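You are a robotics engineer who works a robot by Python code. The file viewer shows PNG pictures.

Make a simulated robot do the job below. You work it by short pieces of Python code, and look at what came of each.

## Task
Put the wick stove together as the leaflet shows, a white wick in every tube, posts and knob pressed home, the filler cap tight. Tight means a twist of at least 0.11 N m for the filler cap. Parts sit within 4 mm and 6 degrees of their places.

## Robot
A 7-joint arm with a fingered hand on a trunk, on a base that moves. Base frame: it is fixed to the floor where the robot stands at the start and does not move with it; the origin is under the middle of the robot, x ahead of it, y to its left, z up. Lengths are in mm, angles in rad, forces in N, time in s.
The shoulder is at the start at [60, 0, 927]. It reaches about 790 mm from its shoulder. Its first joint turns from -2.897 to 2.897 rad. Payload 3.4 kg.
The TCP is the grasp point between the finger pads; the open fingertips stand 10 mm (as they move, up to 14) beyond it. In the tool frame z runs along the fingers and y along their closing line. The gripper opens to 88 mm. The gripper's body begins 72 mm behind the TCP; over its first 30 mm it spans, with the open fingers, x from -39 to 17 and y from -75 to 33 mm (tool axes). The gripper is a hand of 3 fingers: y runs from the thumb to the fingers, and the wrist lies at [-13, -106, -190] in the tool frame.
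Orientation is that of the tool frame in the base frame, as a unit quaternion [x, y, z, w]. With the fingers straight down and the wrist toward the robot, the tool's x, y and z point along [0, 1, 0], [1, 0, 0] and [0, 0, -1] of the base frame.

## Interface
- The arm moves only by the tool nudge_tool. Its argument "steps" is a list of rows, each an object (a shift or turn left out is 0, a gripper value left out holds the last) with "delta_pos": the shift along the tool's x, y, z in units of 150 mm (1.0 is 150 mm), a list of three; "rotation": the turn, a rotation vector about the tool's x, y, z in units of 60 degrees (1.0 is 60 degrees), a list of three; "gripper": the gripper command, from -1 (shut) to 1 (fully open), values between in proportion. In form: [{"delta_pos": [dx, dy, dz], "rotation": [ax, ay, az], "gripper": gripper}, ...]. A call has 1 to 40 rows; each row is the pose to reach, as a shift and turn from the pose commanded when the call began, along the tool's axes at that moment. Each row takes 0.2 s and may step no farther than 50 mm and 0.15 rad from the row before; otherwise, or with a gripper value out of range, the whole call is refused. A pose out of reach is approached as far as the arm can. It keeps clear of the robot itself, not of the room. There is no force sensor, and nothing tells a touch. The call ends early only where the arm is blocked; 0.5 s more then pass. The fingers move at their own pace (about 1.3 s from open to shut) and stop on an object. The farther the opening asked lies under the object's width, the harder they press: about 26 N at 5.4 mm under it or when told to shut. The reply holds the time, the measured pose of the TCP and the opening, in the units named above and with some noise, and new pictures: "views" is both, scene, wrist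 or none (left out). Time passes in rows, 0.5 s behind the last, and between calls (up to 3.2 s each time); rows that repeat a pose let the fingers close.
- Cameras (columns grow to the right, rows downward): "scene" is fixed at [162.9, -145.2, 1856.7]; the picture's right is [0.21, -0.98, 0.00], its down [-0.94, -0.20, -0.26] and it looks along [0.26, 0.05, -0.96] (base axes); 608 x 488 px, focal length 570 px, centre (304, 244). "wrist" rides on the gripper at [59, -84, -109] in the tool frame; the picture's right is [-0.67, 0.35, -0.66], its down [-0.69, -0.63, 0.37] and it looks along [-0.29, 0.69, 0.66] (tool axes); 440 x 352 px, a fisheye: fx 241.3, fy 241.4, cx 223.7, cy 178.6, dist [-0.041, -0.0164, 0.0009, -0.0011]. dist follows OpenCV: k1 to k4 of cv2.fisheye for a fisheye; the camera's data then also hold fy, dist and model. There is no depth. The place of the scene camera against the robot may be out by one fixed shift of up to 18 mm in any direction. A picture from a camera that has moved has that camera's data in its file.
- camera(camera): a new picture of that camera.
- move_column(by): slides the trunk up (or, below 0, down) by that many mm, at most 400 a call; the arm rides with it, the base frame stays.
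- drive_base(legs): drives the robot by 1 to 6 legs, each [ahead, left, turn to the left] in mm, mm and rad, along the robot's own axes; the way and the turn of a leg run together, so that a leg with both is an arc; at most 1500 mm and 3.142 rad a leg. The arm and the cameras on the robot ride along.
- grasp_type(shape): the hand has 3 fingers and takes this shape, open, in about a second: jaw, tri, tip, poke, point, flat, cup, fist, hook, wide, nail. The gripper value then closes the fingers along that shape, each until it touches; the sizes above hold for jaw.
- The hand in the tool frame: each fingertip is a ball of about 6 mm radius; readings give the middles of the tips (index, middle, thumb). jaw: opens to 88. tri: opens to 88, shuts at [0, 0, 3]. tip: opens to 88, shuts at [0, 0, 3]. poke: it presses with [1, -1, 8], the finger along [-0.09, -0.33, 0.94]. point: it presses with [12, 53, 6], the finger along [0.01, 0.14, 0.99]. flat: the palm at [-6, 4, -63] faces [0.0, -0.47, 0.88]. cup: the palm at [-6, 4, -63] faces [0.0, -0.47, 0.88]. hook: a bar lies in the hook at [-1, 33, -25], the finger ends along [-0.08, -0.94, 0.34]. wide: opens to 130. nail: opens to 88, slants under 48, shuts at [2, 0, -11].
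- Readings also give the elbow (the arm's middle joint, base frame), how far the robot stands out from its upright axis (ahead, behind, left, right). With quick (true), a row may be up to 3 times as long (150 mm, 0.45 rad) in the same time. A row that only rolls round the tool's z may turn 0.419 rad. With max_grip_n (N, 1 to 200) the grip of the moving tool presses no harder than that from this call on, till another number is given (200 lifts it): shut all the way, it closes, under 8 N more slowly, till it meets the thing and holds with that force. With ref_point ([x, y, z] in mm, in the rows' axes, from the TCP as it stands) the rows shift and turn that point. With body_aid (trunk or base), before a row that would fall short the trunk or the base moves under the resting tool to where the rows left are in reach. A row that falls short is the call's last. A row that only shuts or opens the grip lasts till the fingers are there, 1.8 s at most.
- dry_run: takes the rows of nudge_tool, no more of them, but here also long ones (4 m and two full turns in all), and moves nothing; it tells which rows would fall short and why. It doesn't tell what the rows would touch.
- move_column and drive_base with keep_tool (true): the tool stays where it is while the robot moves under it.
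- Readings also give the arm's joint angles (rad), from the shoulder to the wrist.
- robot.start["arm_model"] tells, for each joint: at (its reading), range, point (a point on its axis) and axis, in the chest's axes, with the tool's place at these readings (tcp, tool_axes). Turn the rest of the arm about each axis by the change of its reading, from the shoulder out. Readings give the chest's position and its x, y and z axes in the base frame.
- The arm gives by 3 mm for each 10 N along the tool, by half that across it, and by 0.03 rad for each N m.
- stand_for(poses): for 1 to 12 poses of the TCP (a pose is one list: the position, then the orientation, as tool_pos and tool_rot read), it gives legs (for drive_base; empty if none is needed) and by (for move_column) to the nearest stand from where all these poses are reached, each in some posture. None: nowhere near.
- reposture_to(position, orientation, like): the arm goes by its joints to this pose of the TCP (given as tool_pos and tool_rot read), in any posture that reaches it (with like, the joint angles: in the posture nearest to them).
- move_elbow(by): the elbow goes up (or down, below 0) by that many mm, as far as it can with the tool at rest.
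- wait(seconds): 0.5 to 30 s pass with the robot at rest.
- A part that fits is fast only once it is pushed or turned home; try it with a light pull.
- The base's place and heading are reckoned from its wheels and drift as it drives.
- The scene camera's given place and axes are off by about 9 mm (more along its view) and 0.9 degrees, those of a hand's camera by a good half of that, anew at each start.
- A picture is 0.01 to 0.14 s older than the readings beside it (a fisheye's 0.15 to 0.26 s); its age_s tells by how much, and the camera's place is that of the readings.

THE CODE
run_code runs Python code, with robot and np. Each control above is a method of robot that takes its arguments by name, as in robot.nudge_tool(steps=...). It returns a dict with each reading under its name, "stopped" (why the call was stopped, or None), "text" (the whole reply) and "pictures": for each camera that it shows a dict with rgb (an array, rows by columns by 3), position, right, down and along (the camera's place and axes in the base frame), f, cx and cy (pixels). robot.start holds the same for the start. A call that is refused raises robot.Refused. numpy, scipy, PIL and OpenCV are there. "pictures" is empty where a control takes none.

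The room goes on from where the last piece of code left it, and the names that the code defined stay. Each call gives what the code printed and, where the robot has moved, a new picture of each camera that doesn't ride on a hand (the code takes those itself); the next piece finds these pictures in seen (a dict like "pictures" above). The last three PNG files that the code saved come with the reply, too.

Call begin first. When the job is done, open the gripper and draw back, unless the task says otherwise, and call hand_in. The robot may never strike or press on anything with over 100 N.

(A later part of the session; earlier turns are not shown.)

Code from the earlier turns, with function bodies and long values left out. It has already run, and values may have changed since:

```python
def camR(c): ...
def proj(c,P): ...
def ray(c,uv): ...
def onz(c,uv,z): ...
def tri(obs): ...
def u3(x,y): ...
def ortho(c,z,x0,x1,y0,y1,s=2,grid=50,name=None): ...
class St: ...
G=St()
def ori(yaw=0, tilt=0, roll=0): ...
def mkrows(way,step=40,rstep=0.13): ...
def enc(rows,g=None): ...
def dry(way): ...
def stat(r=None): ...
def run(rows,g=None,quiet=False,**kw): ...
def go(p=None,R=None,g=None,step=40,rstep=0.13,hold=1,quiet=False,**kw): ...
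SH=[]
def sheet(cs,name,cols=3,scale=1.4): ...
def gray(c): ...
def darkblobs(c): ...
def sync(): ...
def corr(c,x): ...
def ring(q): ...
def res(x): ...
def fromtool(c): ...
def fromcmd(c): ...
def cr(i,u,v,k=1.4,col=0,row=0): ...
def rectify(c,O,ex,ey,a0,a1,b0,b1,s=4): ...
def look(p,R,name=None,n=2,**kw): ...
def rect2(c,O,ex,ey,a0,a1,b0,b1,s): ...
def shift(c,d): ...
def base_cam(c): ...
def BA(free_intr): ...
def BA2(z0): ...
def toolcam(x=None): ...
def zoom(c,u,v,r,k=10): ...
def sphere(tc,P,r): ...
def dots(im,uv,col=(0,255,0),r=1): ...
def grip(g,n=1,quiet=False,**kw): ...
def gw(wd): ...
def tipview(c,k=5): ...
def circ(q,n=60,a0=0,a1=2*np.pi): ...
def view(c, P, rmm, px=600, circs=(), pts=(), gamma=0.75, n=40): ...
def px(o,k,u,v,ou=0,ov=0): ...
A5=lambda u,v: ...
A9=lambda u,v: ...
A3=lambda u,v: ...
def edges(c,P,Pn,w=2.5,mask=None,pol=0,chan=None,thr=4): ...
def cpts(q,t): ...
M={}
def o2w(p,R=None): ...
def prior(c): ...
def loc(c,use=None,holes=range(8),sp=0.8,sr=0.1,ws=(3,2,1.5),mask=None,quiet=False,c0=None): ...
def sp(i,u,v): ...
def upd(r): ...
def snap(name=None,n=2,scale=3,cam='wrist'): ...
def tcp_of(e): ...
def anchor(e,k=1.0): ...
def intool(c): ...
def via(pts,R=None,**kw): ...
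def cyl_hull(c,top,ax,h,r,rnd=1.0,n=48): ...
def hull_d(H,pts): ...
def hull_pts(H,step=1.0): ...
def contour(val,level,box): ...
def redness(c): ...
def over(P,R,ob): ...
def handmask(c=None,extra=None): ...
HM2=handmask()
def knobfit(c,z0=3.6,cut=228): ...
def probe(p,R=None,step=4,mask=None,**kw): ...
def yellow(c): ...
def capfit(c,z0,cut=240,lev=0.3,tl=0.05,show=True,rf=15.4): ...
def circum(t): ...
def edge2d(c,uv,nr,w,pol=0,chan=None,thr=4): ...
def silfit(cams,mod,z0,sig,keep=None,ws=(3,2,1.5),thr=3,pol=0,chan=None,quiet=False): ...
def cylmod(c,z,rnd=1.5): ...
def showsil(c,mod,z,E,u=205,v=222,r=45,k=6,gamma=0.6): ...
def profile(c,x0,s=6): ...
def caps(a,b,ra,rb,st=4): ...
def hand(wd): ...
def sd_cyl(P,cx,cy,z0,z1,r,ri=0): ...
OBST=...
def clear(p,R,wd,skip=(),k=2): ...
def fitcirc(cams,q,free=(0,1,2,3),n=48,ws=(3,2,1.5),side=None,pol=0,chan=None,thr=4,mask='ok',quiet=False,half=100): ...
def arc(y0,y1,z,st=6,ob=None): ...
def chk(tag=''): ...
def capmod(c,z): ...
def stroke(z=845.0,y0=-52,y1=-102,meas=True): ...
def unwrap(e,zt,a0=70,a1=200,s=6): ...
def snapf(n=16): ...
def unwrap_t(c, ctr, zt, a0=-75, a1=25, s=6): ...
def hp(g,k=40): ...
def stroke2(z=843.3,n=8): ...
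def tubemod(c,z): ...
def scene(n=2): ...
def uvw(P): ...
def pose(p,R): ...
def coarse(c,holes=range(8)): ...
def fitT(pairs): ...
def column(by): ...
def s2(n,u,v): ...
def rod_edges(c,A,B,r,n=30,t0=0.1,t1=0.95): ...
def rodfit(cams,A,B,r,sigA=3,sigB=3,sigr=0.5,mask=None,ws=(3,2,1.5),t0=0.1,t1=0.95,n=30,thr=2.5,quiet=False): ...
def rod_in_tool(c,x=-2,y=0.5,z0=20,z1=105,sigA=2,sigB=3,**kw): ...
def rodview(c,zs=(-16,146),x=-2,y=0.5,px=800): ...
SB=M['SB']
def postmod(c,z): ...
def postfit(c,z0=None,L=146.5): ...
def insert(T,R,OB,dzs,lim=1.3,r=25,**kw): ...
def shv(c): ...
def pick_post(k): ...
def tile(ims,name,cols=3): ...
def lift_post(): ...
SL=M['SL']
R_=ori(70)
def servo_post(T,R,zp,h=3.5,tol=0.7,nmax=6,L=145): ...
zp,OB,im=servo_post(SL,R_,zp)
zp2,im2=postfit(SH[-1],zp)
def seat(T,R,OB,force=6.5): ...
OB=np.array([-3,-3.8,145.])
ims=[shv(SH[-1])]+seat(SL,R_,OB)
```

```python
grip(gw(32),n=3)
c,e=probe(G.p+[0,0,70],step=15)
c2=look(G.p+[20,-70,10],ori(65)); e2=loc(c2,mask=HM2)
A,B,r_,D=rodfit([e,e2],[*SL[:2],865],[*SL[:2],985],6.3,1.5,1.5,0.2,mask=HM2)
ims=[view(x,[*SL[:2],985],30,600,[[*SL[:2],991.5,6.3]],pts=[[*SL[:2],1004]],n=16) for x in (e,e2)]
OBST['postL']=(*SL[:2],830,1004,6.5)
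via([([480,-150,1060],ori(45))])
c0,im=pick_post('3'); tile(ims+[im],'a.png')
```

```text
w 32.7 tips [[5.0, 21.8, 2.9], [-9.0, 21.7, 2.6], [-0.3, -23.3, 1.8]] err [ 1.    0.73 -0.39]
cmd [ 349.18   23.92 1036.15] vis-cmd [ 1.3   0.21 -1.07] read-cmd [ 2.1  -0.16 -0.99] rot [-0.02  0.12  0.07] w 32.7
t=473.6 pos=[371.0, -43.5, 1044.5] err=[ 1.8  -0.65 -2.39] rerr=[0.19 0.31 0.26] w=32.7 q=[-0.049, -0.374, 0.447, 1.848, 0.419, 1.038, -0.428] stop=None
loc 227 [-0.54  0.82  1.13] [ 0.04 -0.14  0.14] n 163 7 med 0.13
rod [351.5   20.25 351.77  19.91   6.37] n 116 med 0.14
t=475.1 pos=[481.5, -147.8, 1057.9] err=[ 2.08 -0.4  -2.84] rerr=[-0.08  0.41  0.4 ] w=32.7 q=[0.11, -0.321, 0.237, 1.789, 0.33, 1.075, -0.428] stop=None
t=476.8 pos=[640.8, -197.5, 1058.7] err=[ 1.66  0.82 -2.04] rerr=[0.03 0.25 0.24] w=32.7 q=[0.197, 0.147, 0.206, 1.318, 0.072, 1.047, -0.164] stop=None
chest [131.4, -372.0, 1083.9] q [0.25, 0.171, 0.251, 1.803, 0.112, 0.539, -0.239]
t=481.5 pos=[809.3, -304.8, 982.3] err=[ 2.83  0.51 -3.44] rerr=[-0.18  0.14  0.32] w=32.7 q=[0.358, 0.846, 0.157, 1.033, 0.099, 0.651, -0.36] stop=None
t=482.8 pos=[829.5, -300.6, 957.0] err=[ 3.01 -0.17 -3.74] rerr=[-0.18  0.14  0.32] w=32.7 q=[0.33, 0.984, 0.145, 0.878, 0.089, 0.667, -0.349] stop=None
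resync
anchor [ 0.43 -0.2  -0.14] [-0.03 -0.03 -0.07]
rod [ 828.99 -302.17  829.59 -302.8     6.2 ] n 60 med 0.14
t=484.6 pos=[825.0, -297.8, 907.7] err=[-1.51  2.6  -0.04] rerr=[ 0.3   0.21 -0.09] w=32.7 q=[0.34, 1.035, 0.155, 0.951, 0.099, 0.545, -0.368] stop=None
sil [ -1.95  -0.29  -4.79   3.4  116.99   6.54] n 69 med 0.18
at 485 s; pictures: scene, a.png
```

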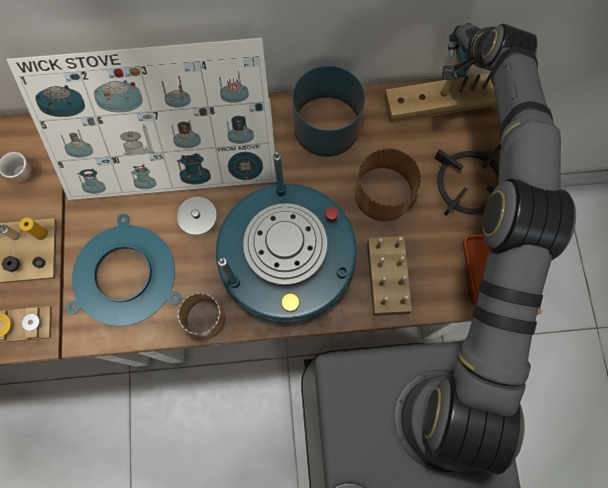

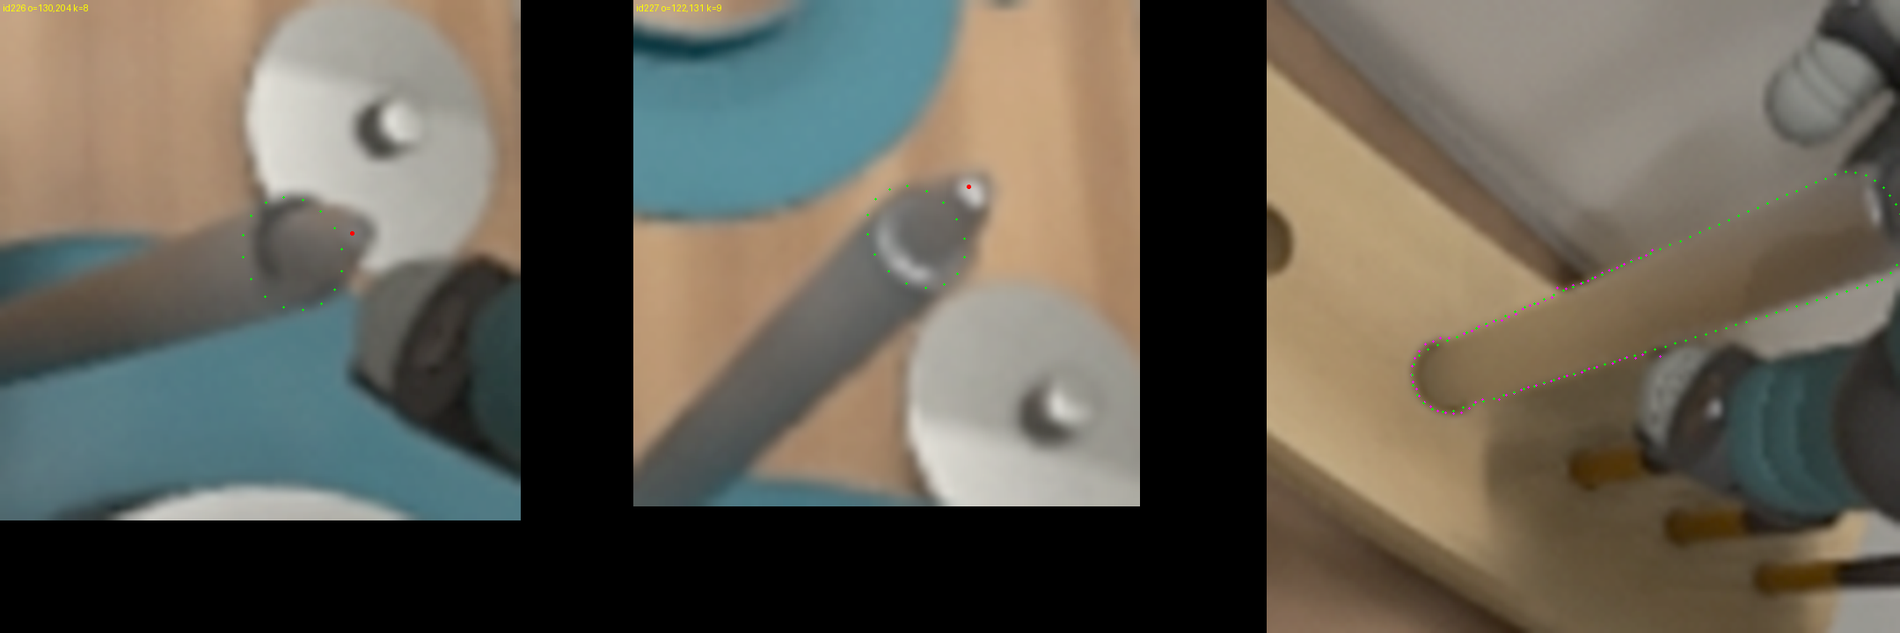

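```python
go(G.p+[1.3,-2.0,0],hold=2)
grip(gw(6),n=4,max_grip_n=200); c1=snap()
grip(gw(6),n=3)
if 4.5<G.w<10:
    go(G.p+[0,0,12],step=6,quiet=True); go(G.p+[0,0,48],step=12,hold=3); print(G.last['fingertips']); c2=snap(n=3)
    tile([rodview(c1),rodview(c2)],'a.png')
else: tile([rodview(c1)],'a.png')
```

```text
t=485.3 pos=[826.9, -301.8, 908.3] err=[-0.88  0.61  0.56] rerr=[ 0.3   0.21 -0.25] w=32.7 q=[0.344, 1.044, 0.157, 0.935, 0.099, 0.552, -0.372] stop=None
w 9.1 tips [[6.0, 6.8, 1.6], [-10.3, 10.2, 2.8], [-0.1, -7.9, 1.1]] err [-1.19  1.81 -0.04]
w 6.9 tips [[5.0, 8.3, 3.1], [-9.1, 9.9, 3.7], [-0.2, -9.5, 2.2]] err [-1.39  1.91  0.46]
t=493.1 pos=[826.6, -300.4, 967.5] err=[-1.19  2.01 -0.24] rerr=[ 0.3   0.21 -0.25] w=7.0 q=[0.335, 0.958, 0.143, 0.89, 0.094, 0.681, -0.34] stop=None
[[5.0, 8.3, 3.1], [-8.3, 9.0, 3.2], [1.2, -8.1, 1.2]]
at 493 s; pictures: scene, a.png
```

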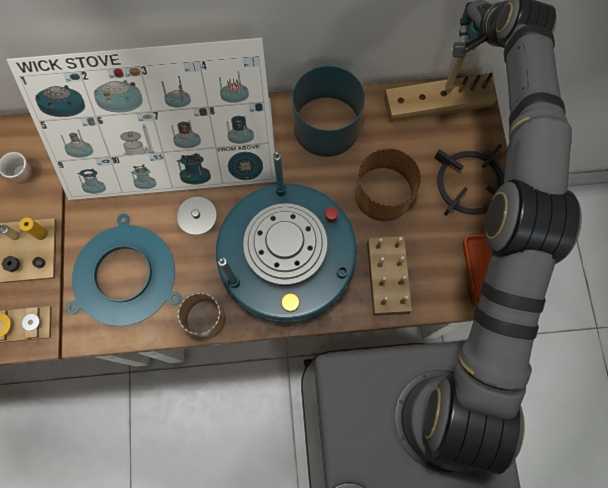

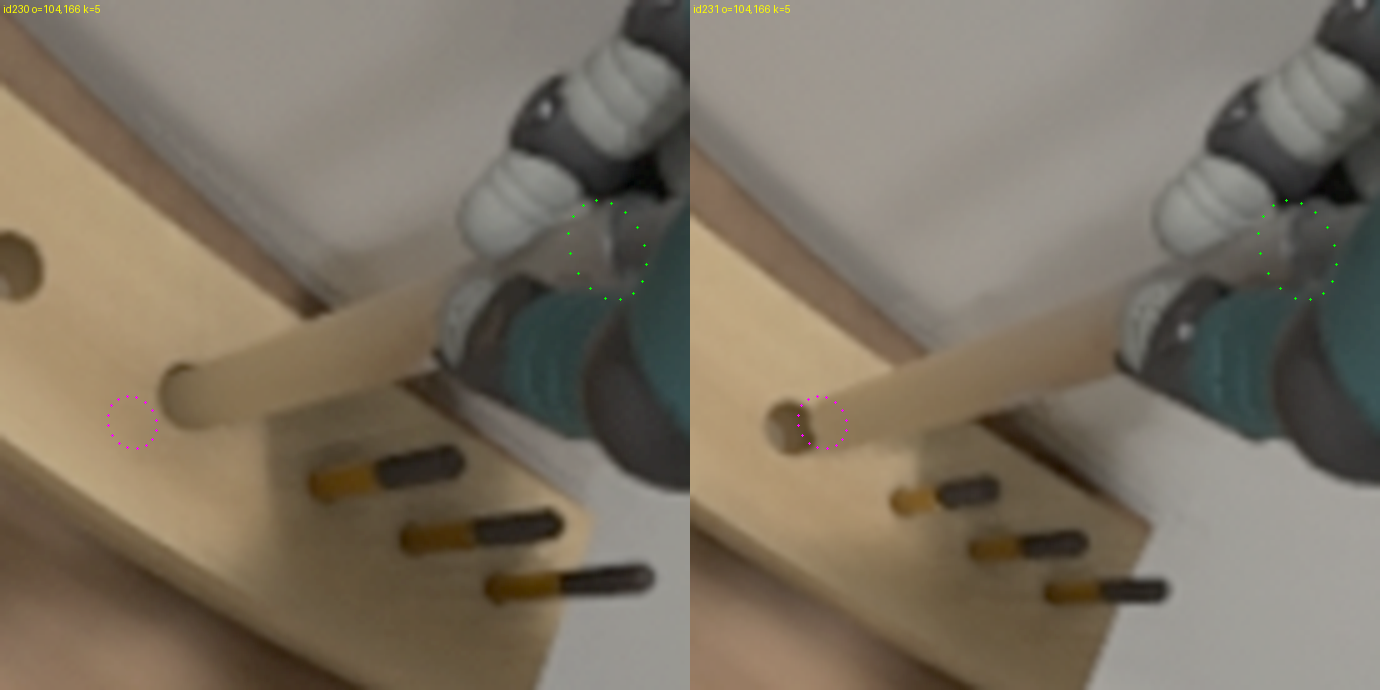

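```python
via([([810,-305,1000],ori(17)),([720,-270,1075],ori(20)),([600,-230,1080],ori(35))],step=25)
column(900-G.last['chest position'][2])
SR=M['SR']; R_=ori(50); OB=np.array([-3,2,145.])
print(dry([(over(SR+[0,0,60],R_,OB),R_),(over(SR+[0,0,-35],R_,OB),R_)]).split('\n')[0])
via([(over(SR+[0,0,70],R_,OB),R_)],step=20)
ims=[]
for dz in (40,18):
    c,e=probe(over(SR+[0,0,dz],R_,OB),R_,step=10); anchor(e)
    zp,im=postfit(c,[-2.8,0,-3,2,145,6.4]); ims.append(im)
tile(ims,'a.png')
```

```text
t=496.6 pos=[597.3, -226.8, 1081.2] err=[-1.67  1.27  0.46] rerr=[0.16 0.31 0.15] w=7.6 q=[0.429, -0.01, 0.309, 1.932, 0.435, 0.67, -0.703] stop=None
chest [131.6, -371.5, 901.9] q [0.428, 0.035, 0.319, 1.281, 0.26, 1.241, -0.436]
every row is in reach
t=504.0 pos=[401.8, -162.2, 1071.8] err=[-1.62  1.37  2.06] rerr=[ 0.19  0.18 -0.17] w=7.0 q=[0.3, -0.581, 0.309, 1.827, 0.52, 1.319, -0.553] stop=None
cmd [ 404.09 -166.62 1039.  ] vis-cmd [-1.38  0.06  2.33] read-cmd [-1.22  1.27  1.76] rot [ 0.26  0.18 -0.19] w 7.8
anchor [-1.38  0.06  2.33] [ 0.26  0.18 -0.19]
sil [ -3.02  -2.16  -1.31  -0.31 145.     6.38] n 86 med 0.19
cmd [ 404.09 -166.62 1017.  ] vis-cmd [-0.24  0.23  0.49] read-cmd [-0.12  0.88  0.76] rot [-0.24 -0.02 -0.13] w 6.7
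anchor [-0.24  0.23  0.49] [-0.24 -0.02 -0.13]
sil [ -3.02  -2.27  -2.78   0.09 145.     6.41] n 83 med 0.15
at 507 s; pictures: scene, a.png
```

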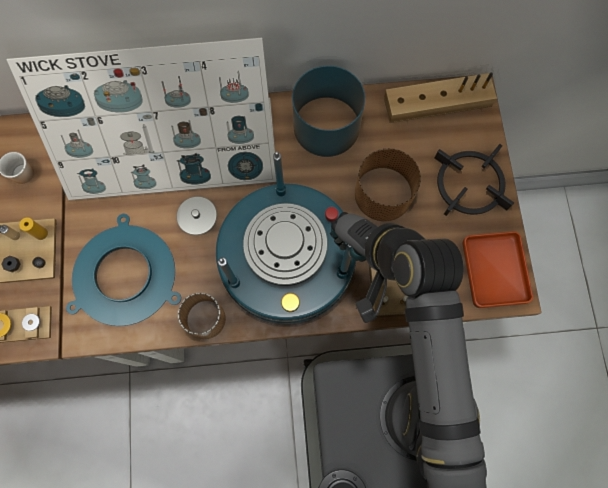

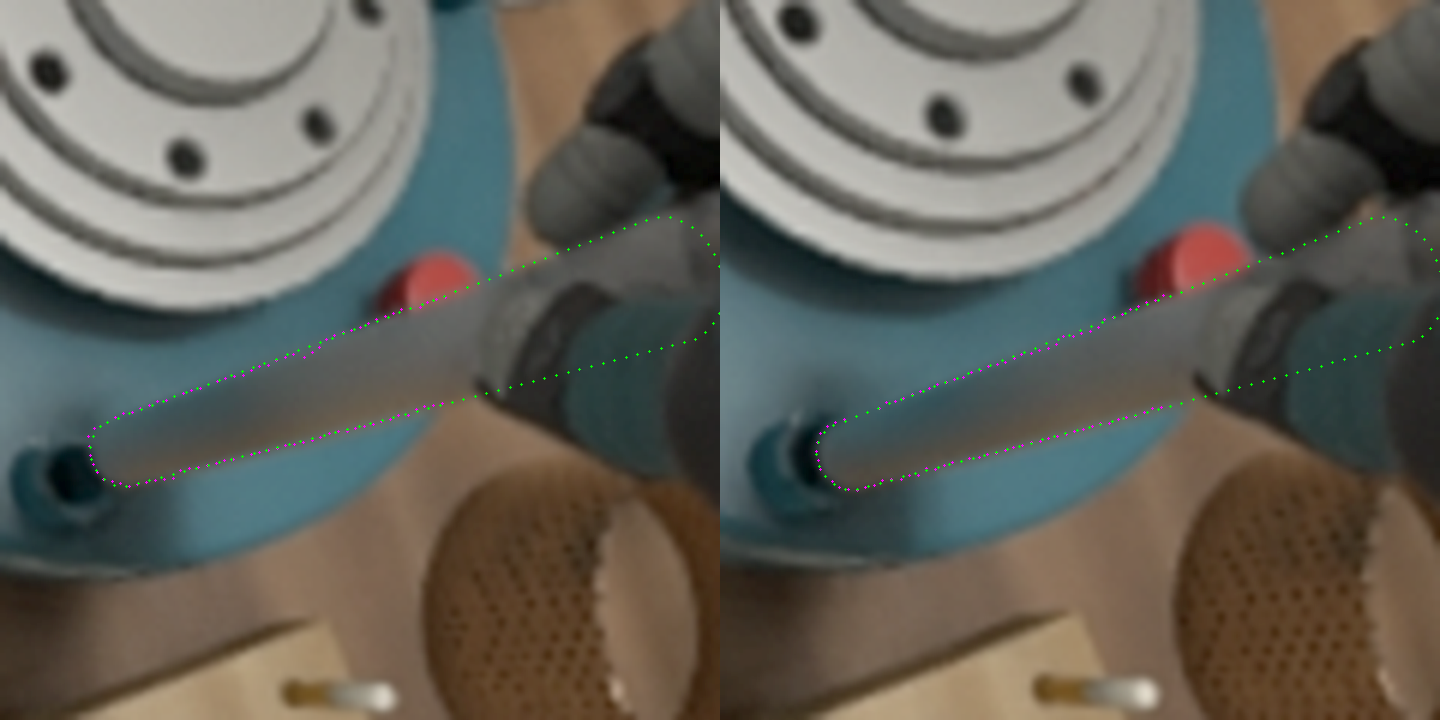

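```python
zp,OB,im=servo_post(SR,R_,zp,L=144.5)
ims=insert(SR,R_,OB,(-2,-6,-10)); tile([im]+ims,'a.png',4)
```

```text
anchor [0.31 0.08 1.93] [0.31 0.03 0.43]
sil [ -2.98  -3.13  -3.93  -0.95 144.5    6.41] n 82 med 0.17
foot err [ 0.46 -0.67  5.41]
anchor [ 0.7  -1.18  0.38] [0.28 0.03 0.34]
sil [ -2.85  -1.99  -2.1   -4.29 144.5    6.46] n 85 med 0.19
foot err [-2.9  -1.86  3.86]
anchor [-0.42 -0.06  0.29] [ 0.11 -0.08 -0.18]
sil [ -3.02  -2.72  -0.08  -5.62 144.5    6.36] n 84 med 0.23
foot err [-2.63  0.5   3.77]
anchor [ 0.78  0.2  -0.06] [-0.34 -0.19 -0.13]
sil [ -2.94  -1.61  -8.76  -4.48 144.49   6.42] n 83 med 0.19
foot err [ 8.62 -5.36  3.51]
anchor [-0.02 -0.98 -0.36] [ 0.13 -0.24  0.31]
sil [ -2.96  -2.84  -2.1   -0.56 144.5    6.42] n 83 med 0.17
foot err [-2.    6.64  3.14]
anchor [-0.88  1.28  0.49] [ 0.02  0.27 -0.17]
sil [ -3.01  -3.18  -3.06  -0.39 144.5    6.41] n 84 med 0.15
foot err [-0.73  0.84  3.98]
cmd [ 405.58 -164.75  996.5 ] vis-cmd [0.5  0.15 4.2 ] read-cmd [1.78 1.63 2.56] rot [ 0.07  0.26 -0.12] w 6.8
lag at -2 depth 2.1999578883568347
at 514 s; pictures: scene, a.png
```

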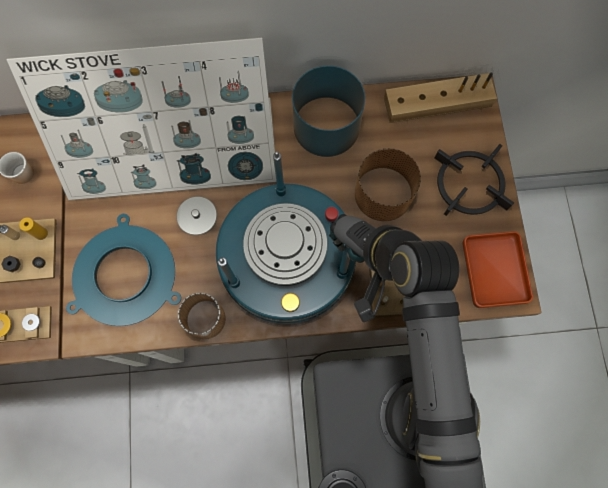

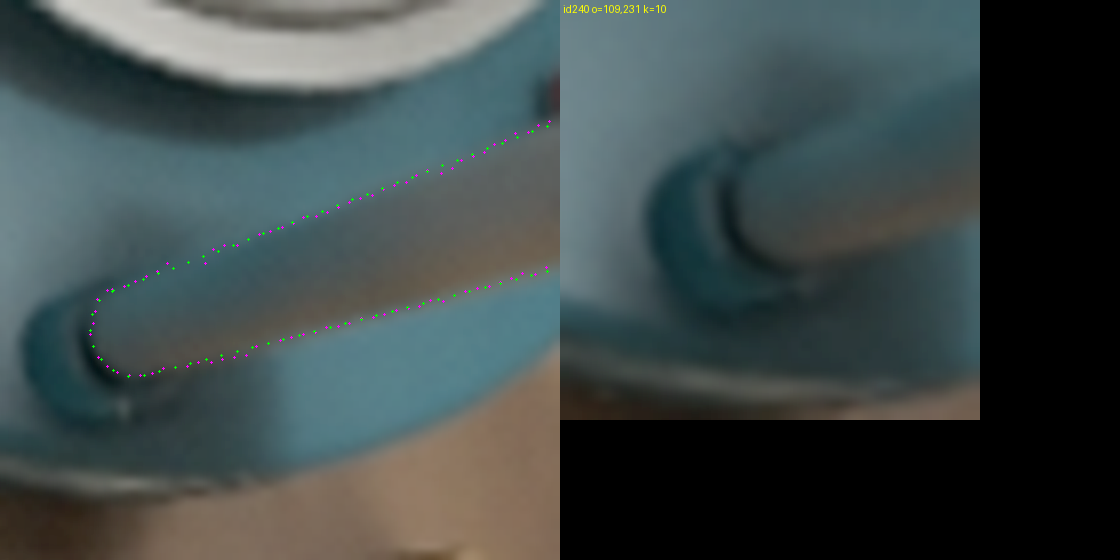

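```python
go(G.p+[0,0,3.2],quiet=True)
grip(-1,n=4,max_grip_n=15)
go(G.p+[0,0,4],quiet=True,hold=3); c=snap(n=1); zp,im0=postfit(c,np.r_[-3,-3,zp[2:4],146.7,6.4])
zp,OB,im=servo_post(SR,R_,zp,L=146.7,h=2.2,nmax=5)
tile([im0,im],'a.png')
```

```text
w 6.1 tips [[5.0, 5.8, 3.4], [-8.5, 9.6, 2.8], [-0.3, -8.5, 2.0]] err [ 0.69 -0.48  2.16]
sil [ -3.03  -2.18  -3.65  -3.35 146.7    6.44] n 84 med 0.17
anchor [-0.01 -0.29  2.8 ] [ 0.04  0.35 -0.09]
sil [ -2.9   -2.37  -5.74  -2.96 146.7    6.42] n 82 med 0.17
foot err [ 0.93 -1.24  4.99]
anchor [0.23 0.37 0.29] [ 0.12 -0.29 -0.16]
sil [ -2.92  -2.59  -5.47  -2.94 146.7    6.41] n 79 med 0.16
foot err [0.76 0.86 2.49]
anchor [0.54 0.11 0.12] [-0.07  0.06  0.32]
sil [ -2.92  -2.51  -5.66  -2.79 146.7    6.44] n 84 med 0.15
foot err [ 0.65 -0.06  2.32]
at 519 s; pictures: scene, a.png
```

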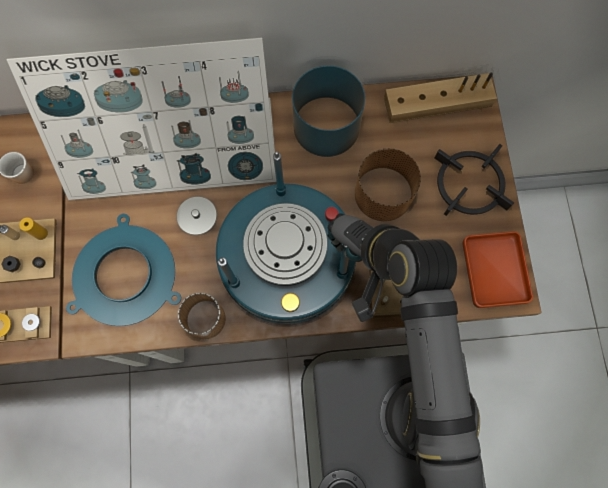

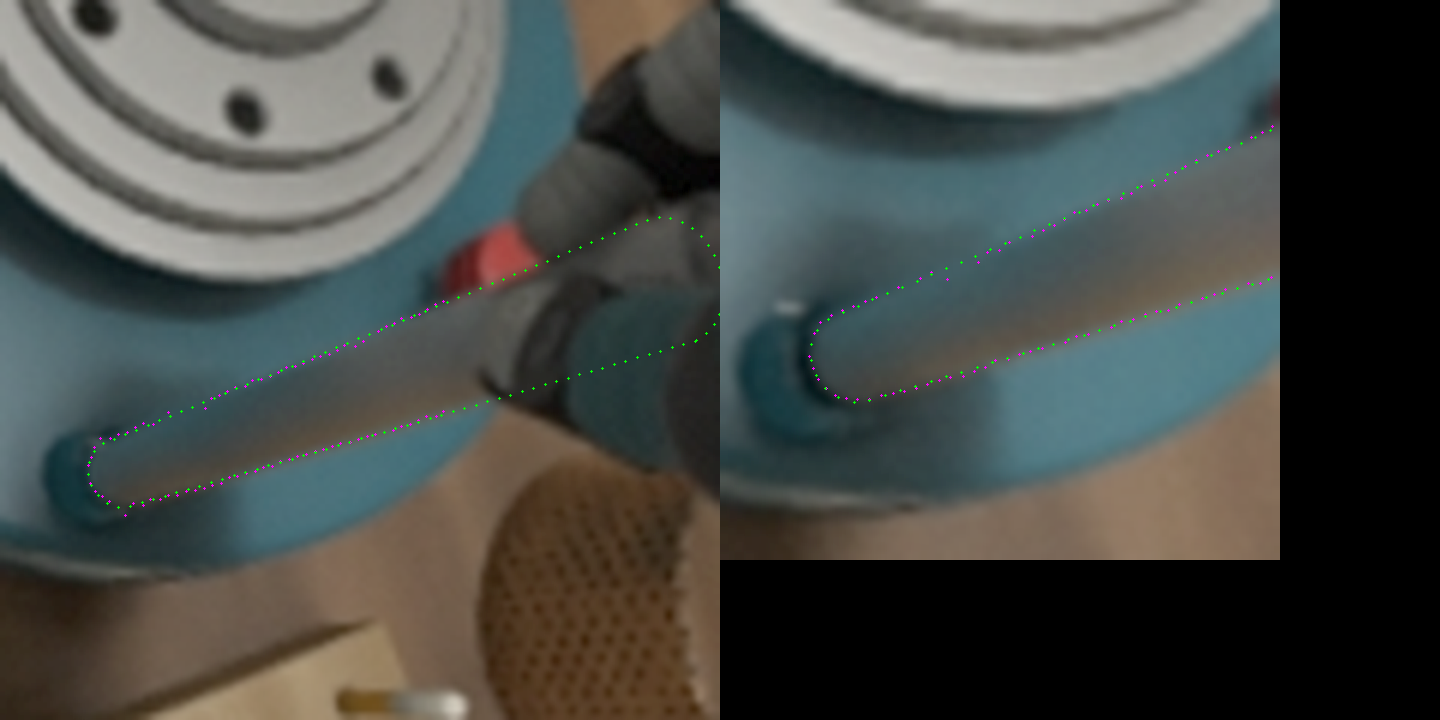

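```python
ims=insert(SR,R_,OB,(-1,-3,-6,-9),lim=1.8); tile(ims,'a.png',4); print(G.last['text'][-420:])
```

```text
cmd [ 405.12 -161.24  999.7 ] vis-cmd [-0.59  0.23 -1.08] read-cmd [-0.99  0.5  -0.74] rot [ 0.    0.14 -0.15] w 6.0
cmd [ 405.12 -161.24  997.7 ] vis-cmd [-0.51  0.38 -0.15] read-cmd [-0.29  1.3  -1.04] rot [-0.09  0.06 -0.07] w 5.4
cmd [ 405.12 -161.24  994.7 ] vis-cmd [-0.42  0.06  2.53] read-cmd [-0.19  1.11  1.86] rot [-0.07  0.06 -0.09] w 5.4
lag at -6 depth -3.4699190985361383
d as far as the arm can: row 1 (row 1: the arm would meet the robot's body; short by 3.0 mm and 0.0 rad)
joints allow a turn about the tool's z of: [0.0, -1.92]
trunk travel left (down, up): [-374.0, 216.0]
robot x, y, heading: [132.7, -366.4, 0.285]
stands out: [368.0, 278.0, 281.0, 276.0]
chest position: [131.1, -371.4, 902.3]
chest axes: [[0.9587, 0.2844, 0.0008], [-0.2844, 0.9587, -0.0007], [-0.001, 0.0005, 1.0]]
at 521 s; pictures: scene, a.png
```

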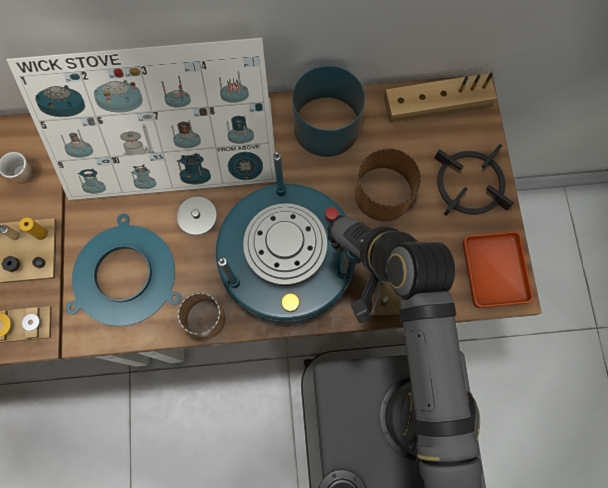

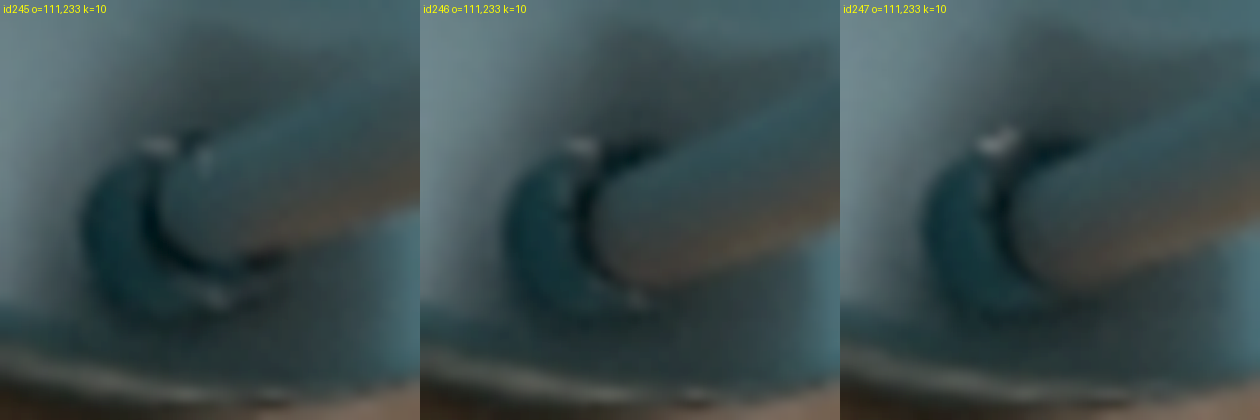

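```python
def run(rows,g=None,quiet=False,**kw):
    for i in range(0,len(rows),40):
        ch=rows[i:i+40]
        r=robot.nudge_tool(steps=enc(ch,g),**kw); upd(r)
        if g is not None: G.g=g
        sh=[l for l in r['text'].split('\n') if 'short' in l or 'as far as' in l or 'block' in l]
        if r['stopped'] or sh:
            print('STOPPED/SHORT:',r['stopped'],sh,G.mp-ch[-1][0]); G.p,G.R=G.mp.copy(),G.mR; G.short=True; raise RuntimeError('short')
        G.p,G.R=np.array(ch[-1][0],float),ch[-1][1]
    if not quiet: print(stat())
    return True
sync(); go(G.p+[0,0,25],step=8)
column(-90)
print(dry([(over(SR+[0,0,-40],R_,OB),R_)]).split('\n')[0])
c,e=probe(over(SR+[0,0,12],R_,OB),R_,step=8); anchor(e); zp,im0=postfit(c,np.r_[-3,-3,zp[2:4],144,6.4])
zp,OB,im=servo_post(SR,R_,zp,L=144,h=2.5,nmax=5)
ims=insert(SR,R_,OB,(-2,-5,-9),lim=1.5); tile([im]+ims,'a.png',4)
```

```text
t=522.7 pos=[405.6, -158.6, 1020.3] err=[ 1.31 -1.49 -2.  ] rerr=[0. 0. 0.] w=5.4 q=[0.281, -0.628, 0.332, 2.019, 0.546, 1.18, -0.6] stop=None
chest [130.7, -371.1, 811.8] q [0.335, -0.503, 0.342, 1.628, 0.496, 1.422, -0.494]
every row is in reach
cmd [ 405.12 -161.24 1012.7 ] vis-cmd [-0.76 -1.35  0.98] read-cmd [ 0.12 -1.09  0.46] rot [-0.03  0.09 -0.12] w 5.4
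anchor [-0.76 -1.35  0.98] [-0.03  0.09 -0.12]
sil [ -2.96  -1.55  -7.51  -4.42 144.     6.36] n 79 med 0.2
anchor [ 0.48 -0.23  0.41] [-0.03  0.09 -0.07]
sil [ -2.95  -1.85  -7.51  -3.83 144.     6.41] n 84 med 0.17
foot err [0.62 0.14 2.91]
cmd [ 404.38 -159.26  996.  ] vis-cmd [-0.23  0.31 -0.84] read-cmd [-0.56  0.92 -1.84] rot [-0.03  0.1  -0.15] w 5.4
cmd [ 404.38 -159.26  993.  ] vis-cmd [-0.19 -0.04 -1.14] read-cmd [-0.26  1.52 -1.44] rot [-0.05  0.12 -0.14] w 5.4
cmd [ 404.38 -159.26  989.  ] vis-cmd [-0.4   0.66 -1.26] read-cmd [-0.26  2.12 -1.44] rot [ 0.03 -0.15 -0.14] w 5.4
at 530 s; pictures: scene, a.png
```

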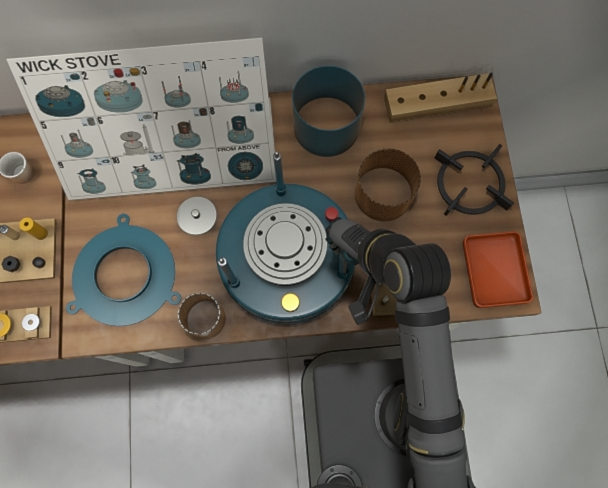

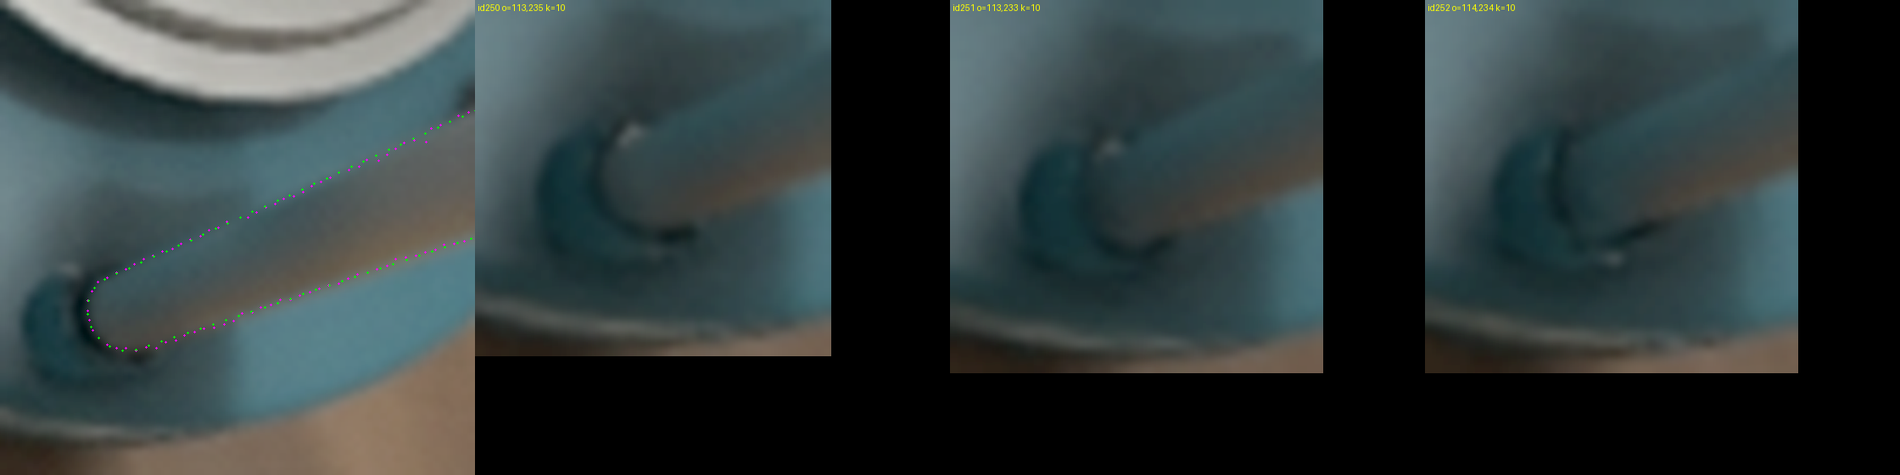

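```python
OB=np.array([-4,-1.2,144.])
ims=[shv(SH[-1])]+seat(SR,R_,OB,force=5.2); tile(ims,'a.png')
```

```text
cmd [ 405.38 -163.53  987.  ] vis-cmd [ 0.21  0.96 -0.53] read-cmd [ 1.07  1.1  -2.14] rot [ 0.04 -0.34 -0.09] w 5.4
cmd [ 405.38 -163.53  980.  ] vis-cmd [-0.21 -0.04 -1.13] read-cmd [-0.03  0.49 -0.94] rot [ 0.03 -0.35 -0.09] w 5.4
cmd [ 405.38 -163.53  974.  ] vis-cmd [-0.85  0.71  0.64] read-cmd [-0.93  1.39  0.46] rot [ 0.04 -0.37 -0.08] w 6.0
cmd [ 405.38 -163.53  971.  ] vis-cmd [-1.13  0.59  2.71] read-cmd [0.57 1.3  1.86] rot [ 0.12 -0.53 -0.16] w 5.7
cmd [ 405.38 -163.53  969.  ] vis-cmd [-1.06  0.87  4.15] read-cmd [-0.23  1.29  3.76] rot [ 0.13 -0.57 -0.1 ] w 6.9
cmd [ 405.38 -163.53  967.  ] vis-cmd [-0.45  0.94  5.29] read-cmd [-0.24  1.79  4.16] rot [ 0.23 -0.7  -0.15] w 5.6
depth -25.713041752159484 [[5.6, 4.0, 3.0], [-8.4, 9.0, 2.1], [1.2, -8.1, 1.6]]
cmd [ 405.38 -163.53  973.29] vis-cmd [-0.7   0.76  0.34] read-cmd [-0.04  1.79  0.27] rot [ 0.04 -0.42 -0.13] w 6.8
pull depth -24.371671264915676 lag 0.3413704872438075
cmd [ 405.38 -163.53  975.59] vis-cmd [-0.74  0.9  -1.58] read-cmd [-0.04  1.79 -1.53] rot [-0.04 -0.37 -0.13] w 6.8
pull depth -23.993274463551028 lag -1.5802327113915453
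at 539 s; pictures: scene, a.png
```

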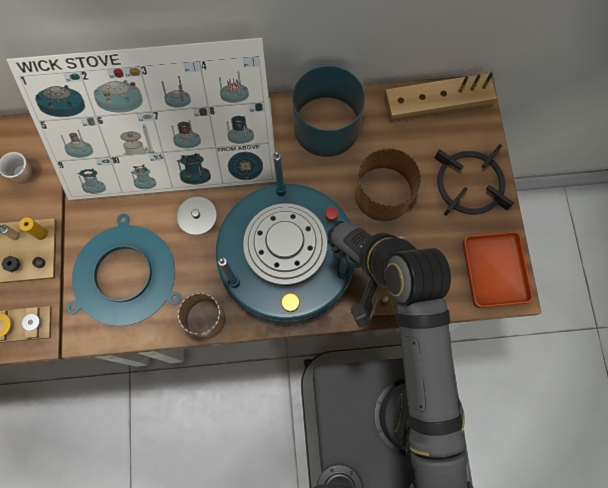

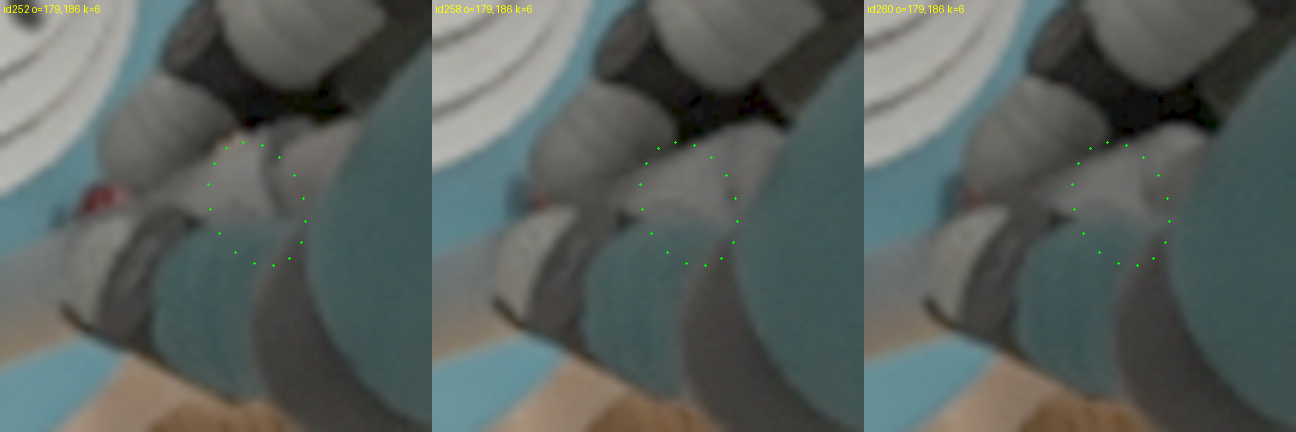

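```python
grip(gw(32),n=3)
c,e=probe(G.p+[0,0,70],step=15); anchor(e)
OBST['postR']=(*SR[:2],830,1004,6.5)
EV=[e]
for p_,R_ in [([440,-210,1050],ori(75)),([420,-110,1080],ori(45)),([400,-130,1050],ori(20))]:
    c=look(p_,R_); EV.append(loc(c,mask=HM2))
ims=[]
for S_ in (SL,SB,SR):
    for x in EV[1:]: ims.append(view(x,[*S_[:2],992],20,420,[[*S_[:2],991.5,6.3]],pts=[[*S_[:2],1004]],n=16))
tile(ims,'a.png')
```

```text
w 31.8 tips [[5.0, 22.2, 2.7], [-8.5, 22.2, 3.9], [-0.2, -22.5, 2.9]] err [ 2.27  1.51 -1.33]
cmd [ 405.38 -163.53 1042.79] vis-cmd [ 0.15  0.6  -1.33] read-cmd [ 0.37  1.6  -1.23] rot [ 0.02 -0.28 -0.11] w 31.8
anchor [ 0.15  0.6  -1.33] [ 0.02 -0.28 -0.11]
t=544.2 pos=[439.5, -207.3, 1048.7] err=[ 0.42 -0.13 -2.04] rerr=[-0.03 -0.23  0.51] w=31.8 q=[0.216, -0.227, 0.079, 1.347, 0.606, 1.696, -0.979] stop=None
loc 262 [-0.19 -0.3   0.91] [ 0.05 -0.05 -0.01] n 189 7 med 0.16
t=545.9 pos=[420.5, -105.9, 1080.8] err=[0.84 1.16 0.06] rerr=[0.09 0.21 0.4 ] w=31.8 q=[0.223, -0.204, 0.52, 1.171, 0.209, 1.506, -0.117] stop=None
loc 263 [-0.53 -0.92  0.4 ] [-0.09  0.03  0.02] n 192 8 med 0.14
t=547.4 pos=[400.5, -126.6, 1049.6] err=[ 0.96  0.34 -1.14] rerr=[-0.16 -0.03  0.12] w=31.8 q=[0.379, -0.447, 0.606, 1.41, 0.126, 1.463, 0.23] stop=None
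loc 264 [-0.76  0.08  1.11] [0.04 0.03 0.08] n 199 8 med 0.12
at 547 s; pictures: scene, a.png
```

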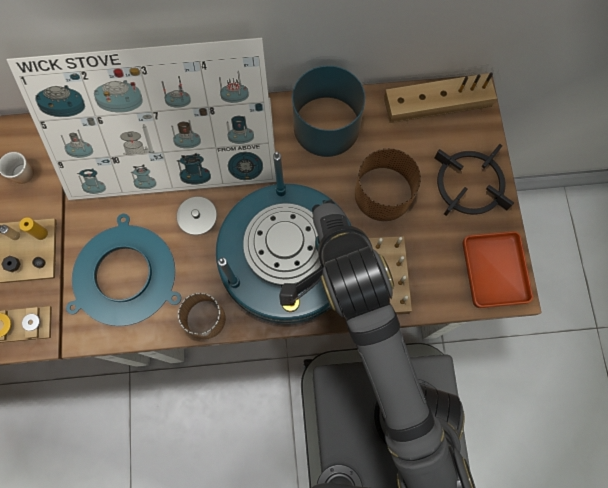

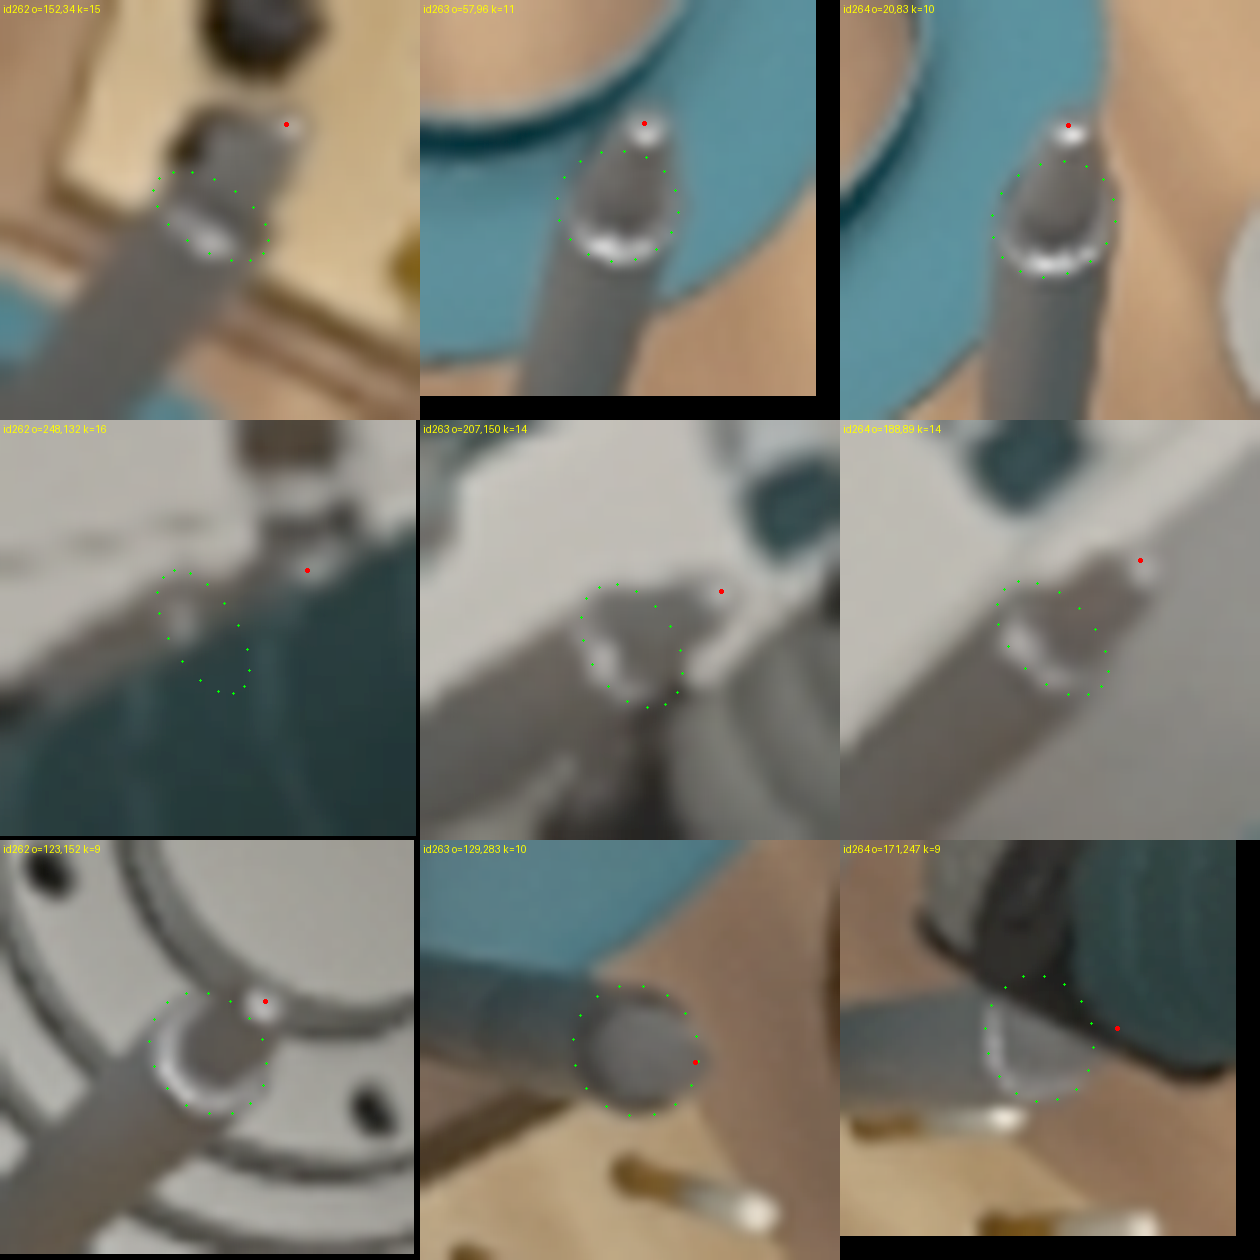

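```python
go([500,-200,1090],ori(17))
r=robot.drive_base(legs=[[-100,0,0],[0,140,0]]); upd(r); sync(); print(r['stopped'],r['robot x, y, heading'],G.mp)
prs=[]
for p_,R_ in [([440,-100,1050],ori(40)),([430,-60,1050],ori(65)),([400,-90,1050],ori(15))]:
    c=look(p_,R_); e=loc(c,mask=HM2,sp=5,sr=1,ws=(5,3,2,1.5),c0=coarse(c)); prs.append((c,e))
fitT(prs); G.p,G.R=tcp_of(e)
sc=scene(2); im,f=zoom(sc,290,270,110,6)
for S_ in hand(32).values():
    for s in S_[::2]:
        P=G.p+G.R.apply(s[:3]); dots(im,f(proj(sc,sphere(sc,P,s[3]))),(0,255,0),0.5)
tile([im],'a.png')
```

```text
t=548.9 pos=[499.8, -197.3, 1089.9] err=[ 0.66  0.21 -0.84] rerr=[0.04 0.25 0.16] w=31.8 q=[0.452, -0.112, 0.545, 1.047, -0.002, 1.55, 0.103] stop=None
None [-3.4, -265.8, 0.29] [ 364.15  -93.37 1090.46]
t=553.3 pos=[441.2, -97.3, 1049.9] err=[ 1.49 -0.13 -0.84] rerr=[-0.15 -0.06  0.12] w=31.8 q=[0.457, 0.126, 0.482, 0.974, 0.18, 1.457, -0.37] stop=None
coarse (np.float64(4.35567157236624), np.float64(0.0), np.float64(0.0))
loc 265 [-0.57 -0.53 -0.1 ] [ 0.04 -0.02  0.19] n 199 8 med 0.13
t=555.2 pos=[429.7, -56.8, 1048.6] err=[-0.24  0.31 -2.14] rerr=[ 0.2  -0.16  0.03] w=31.8 q=[0.374, 0.312, 0.567, 0.75, 0.241, 1.614, -0.641] stop=None
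coarse (np.float64(2.639122070478971), np.float64(0.0), np.float64(0.0))
loc 266 [-0.22 -0.65  1.79] [-0.   0.   0.1] n 184 8 med 0.12
t=557.2 pos=[398.5, -87.3, 1050.6] err=[-1.26 -0.37 -0.14] rerr=[0.16 0.02 0.03] w=31.8 q=[0.417, -0.099, 0.511, 1.204, -0.033, 1.382, 0.136] stop=None
coarse (np.float64(5.099468641807096), np.float64(2.0), np.float64(2.0))
loc 267 [-0.81 -0.91  0.89] [-0.06  0.02  0.31] n 188 8 med 0.09
rot [[ 0.04 -0.02  0.51]
 [-0.    0.    0.43]
 [-0.06  0.02  0.64]]
t [[-1.2  -7.07 -0.84]
 [-0.84 -7.2   1.05]
 [ 0.75 -5.32  0.15]]
T [-0.43 -6.53  0.12] 0.5268534503720452
at 557 s; pictures: scene, a.png
```

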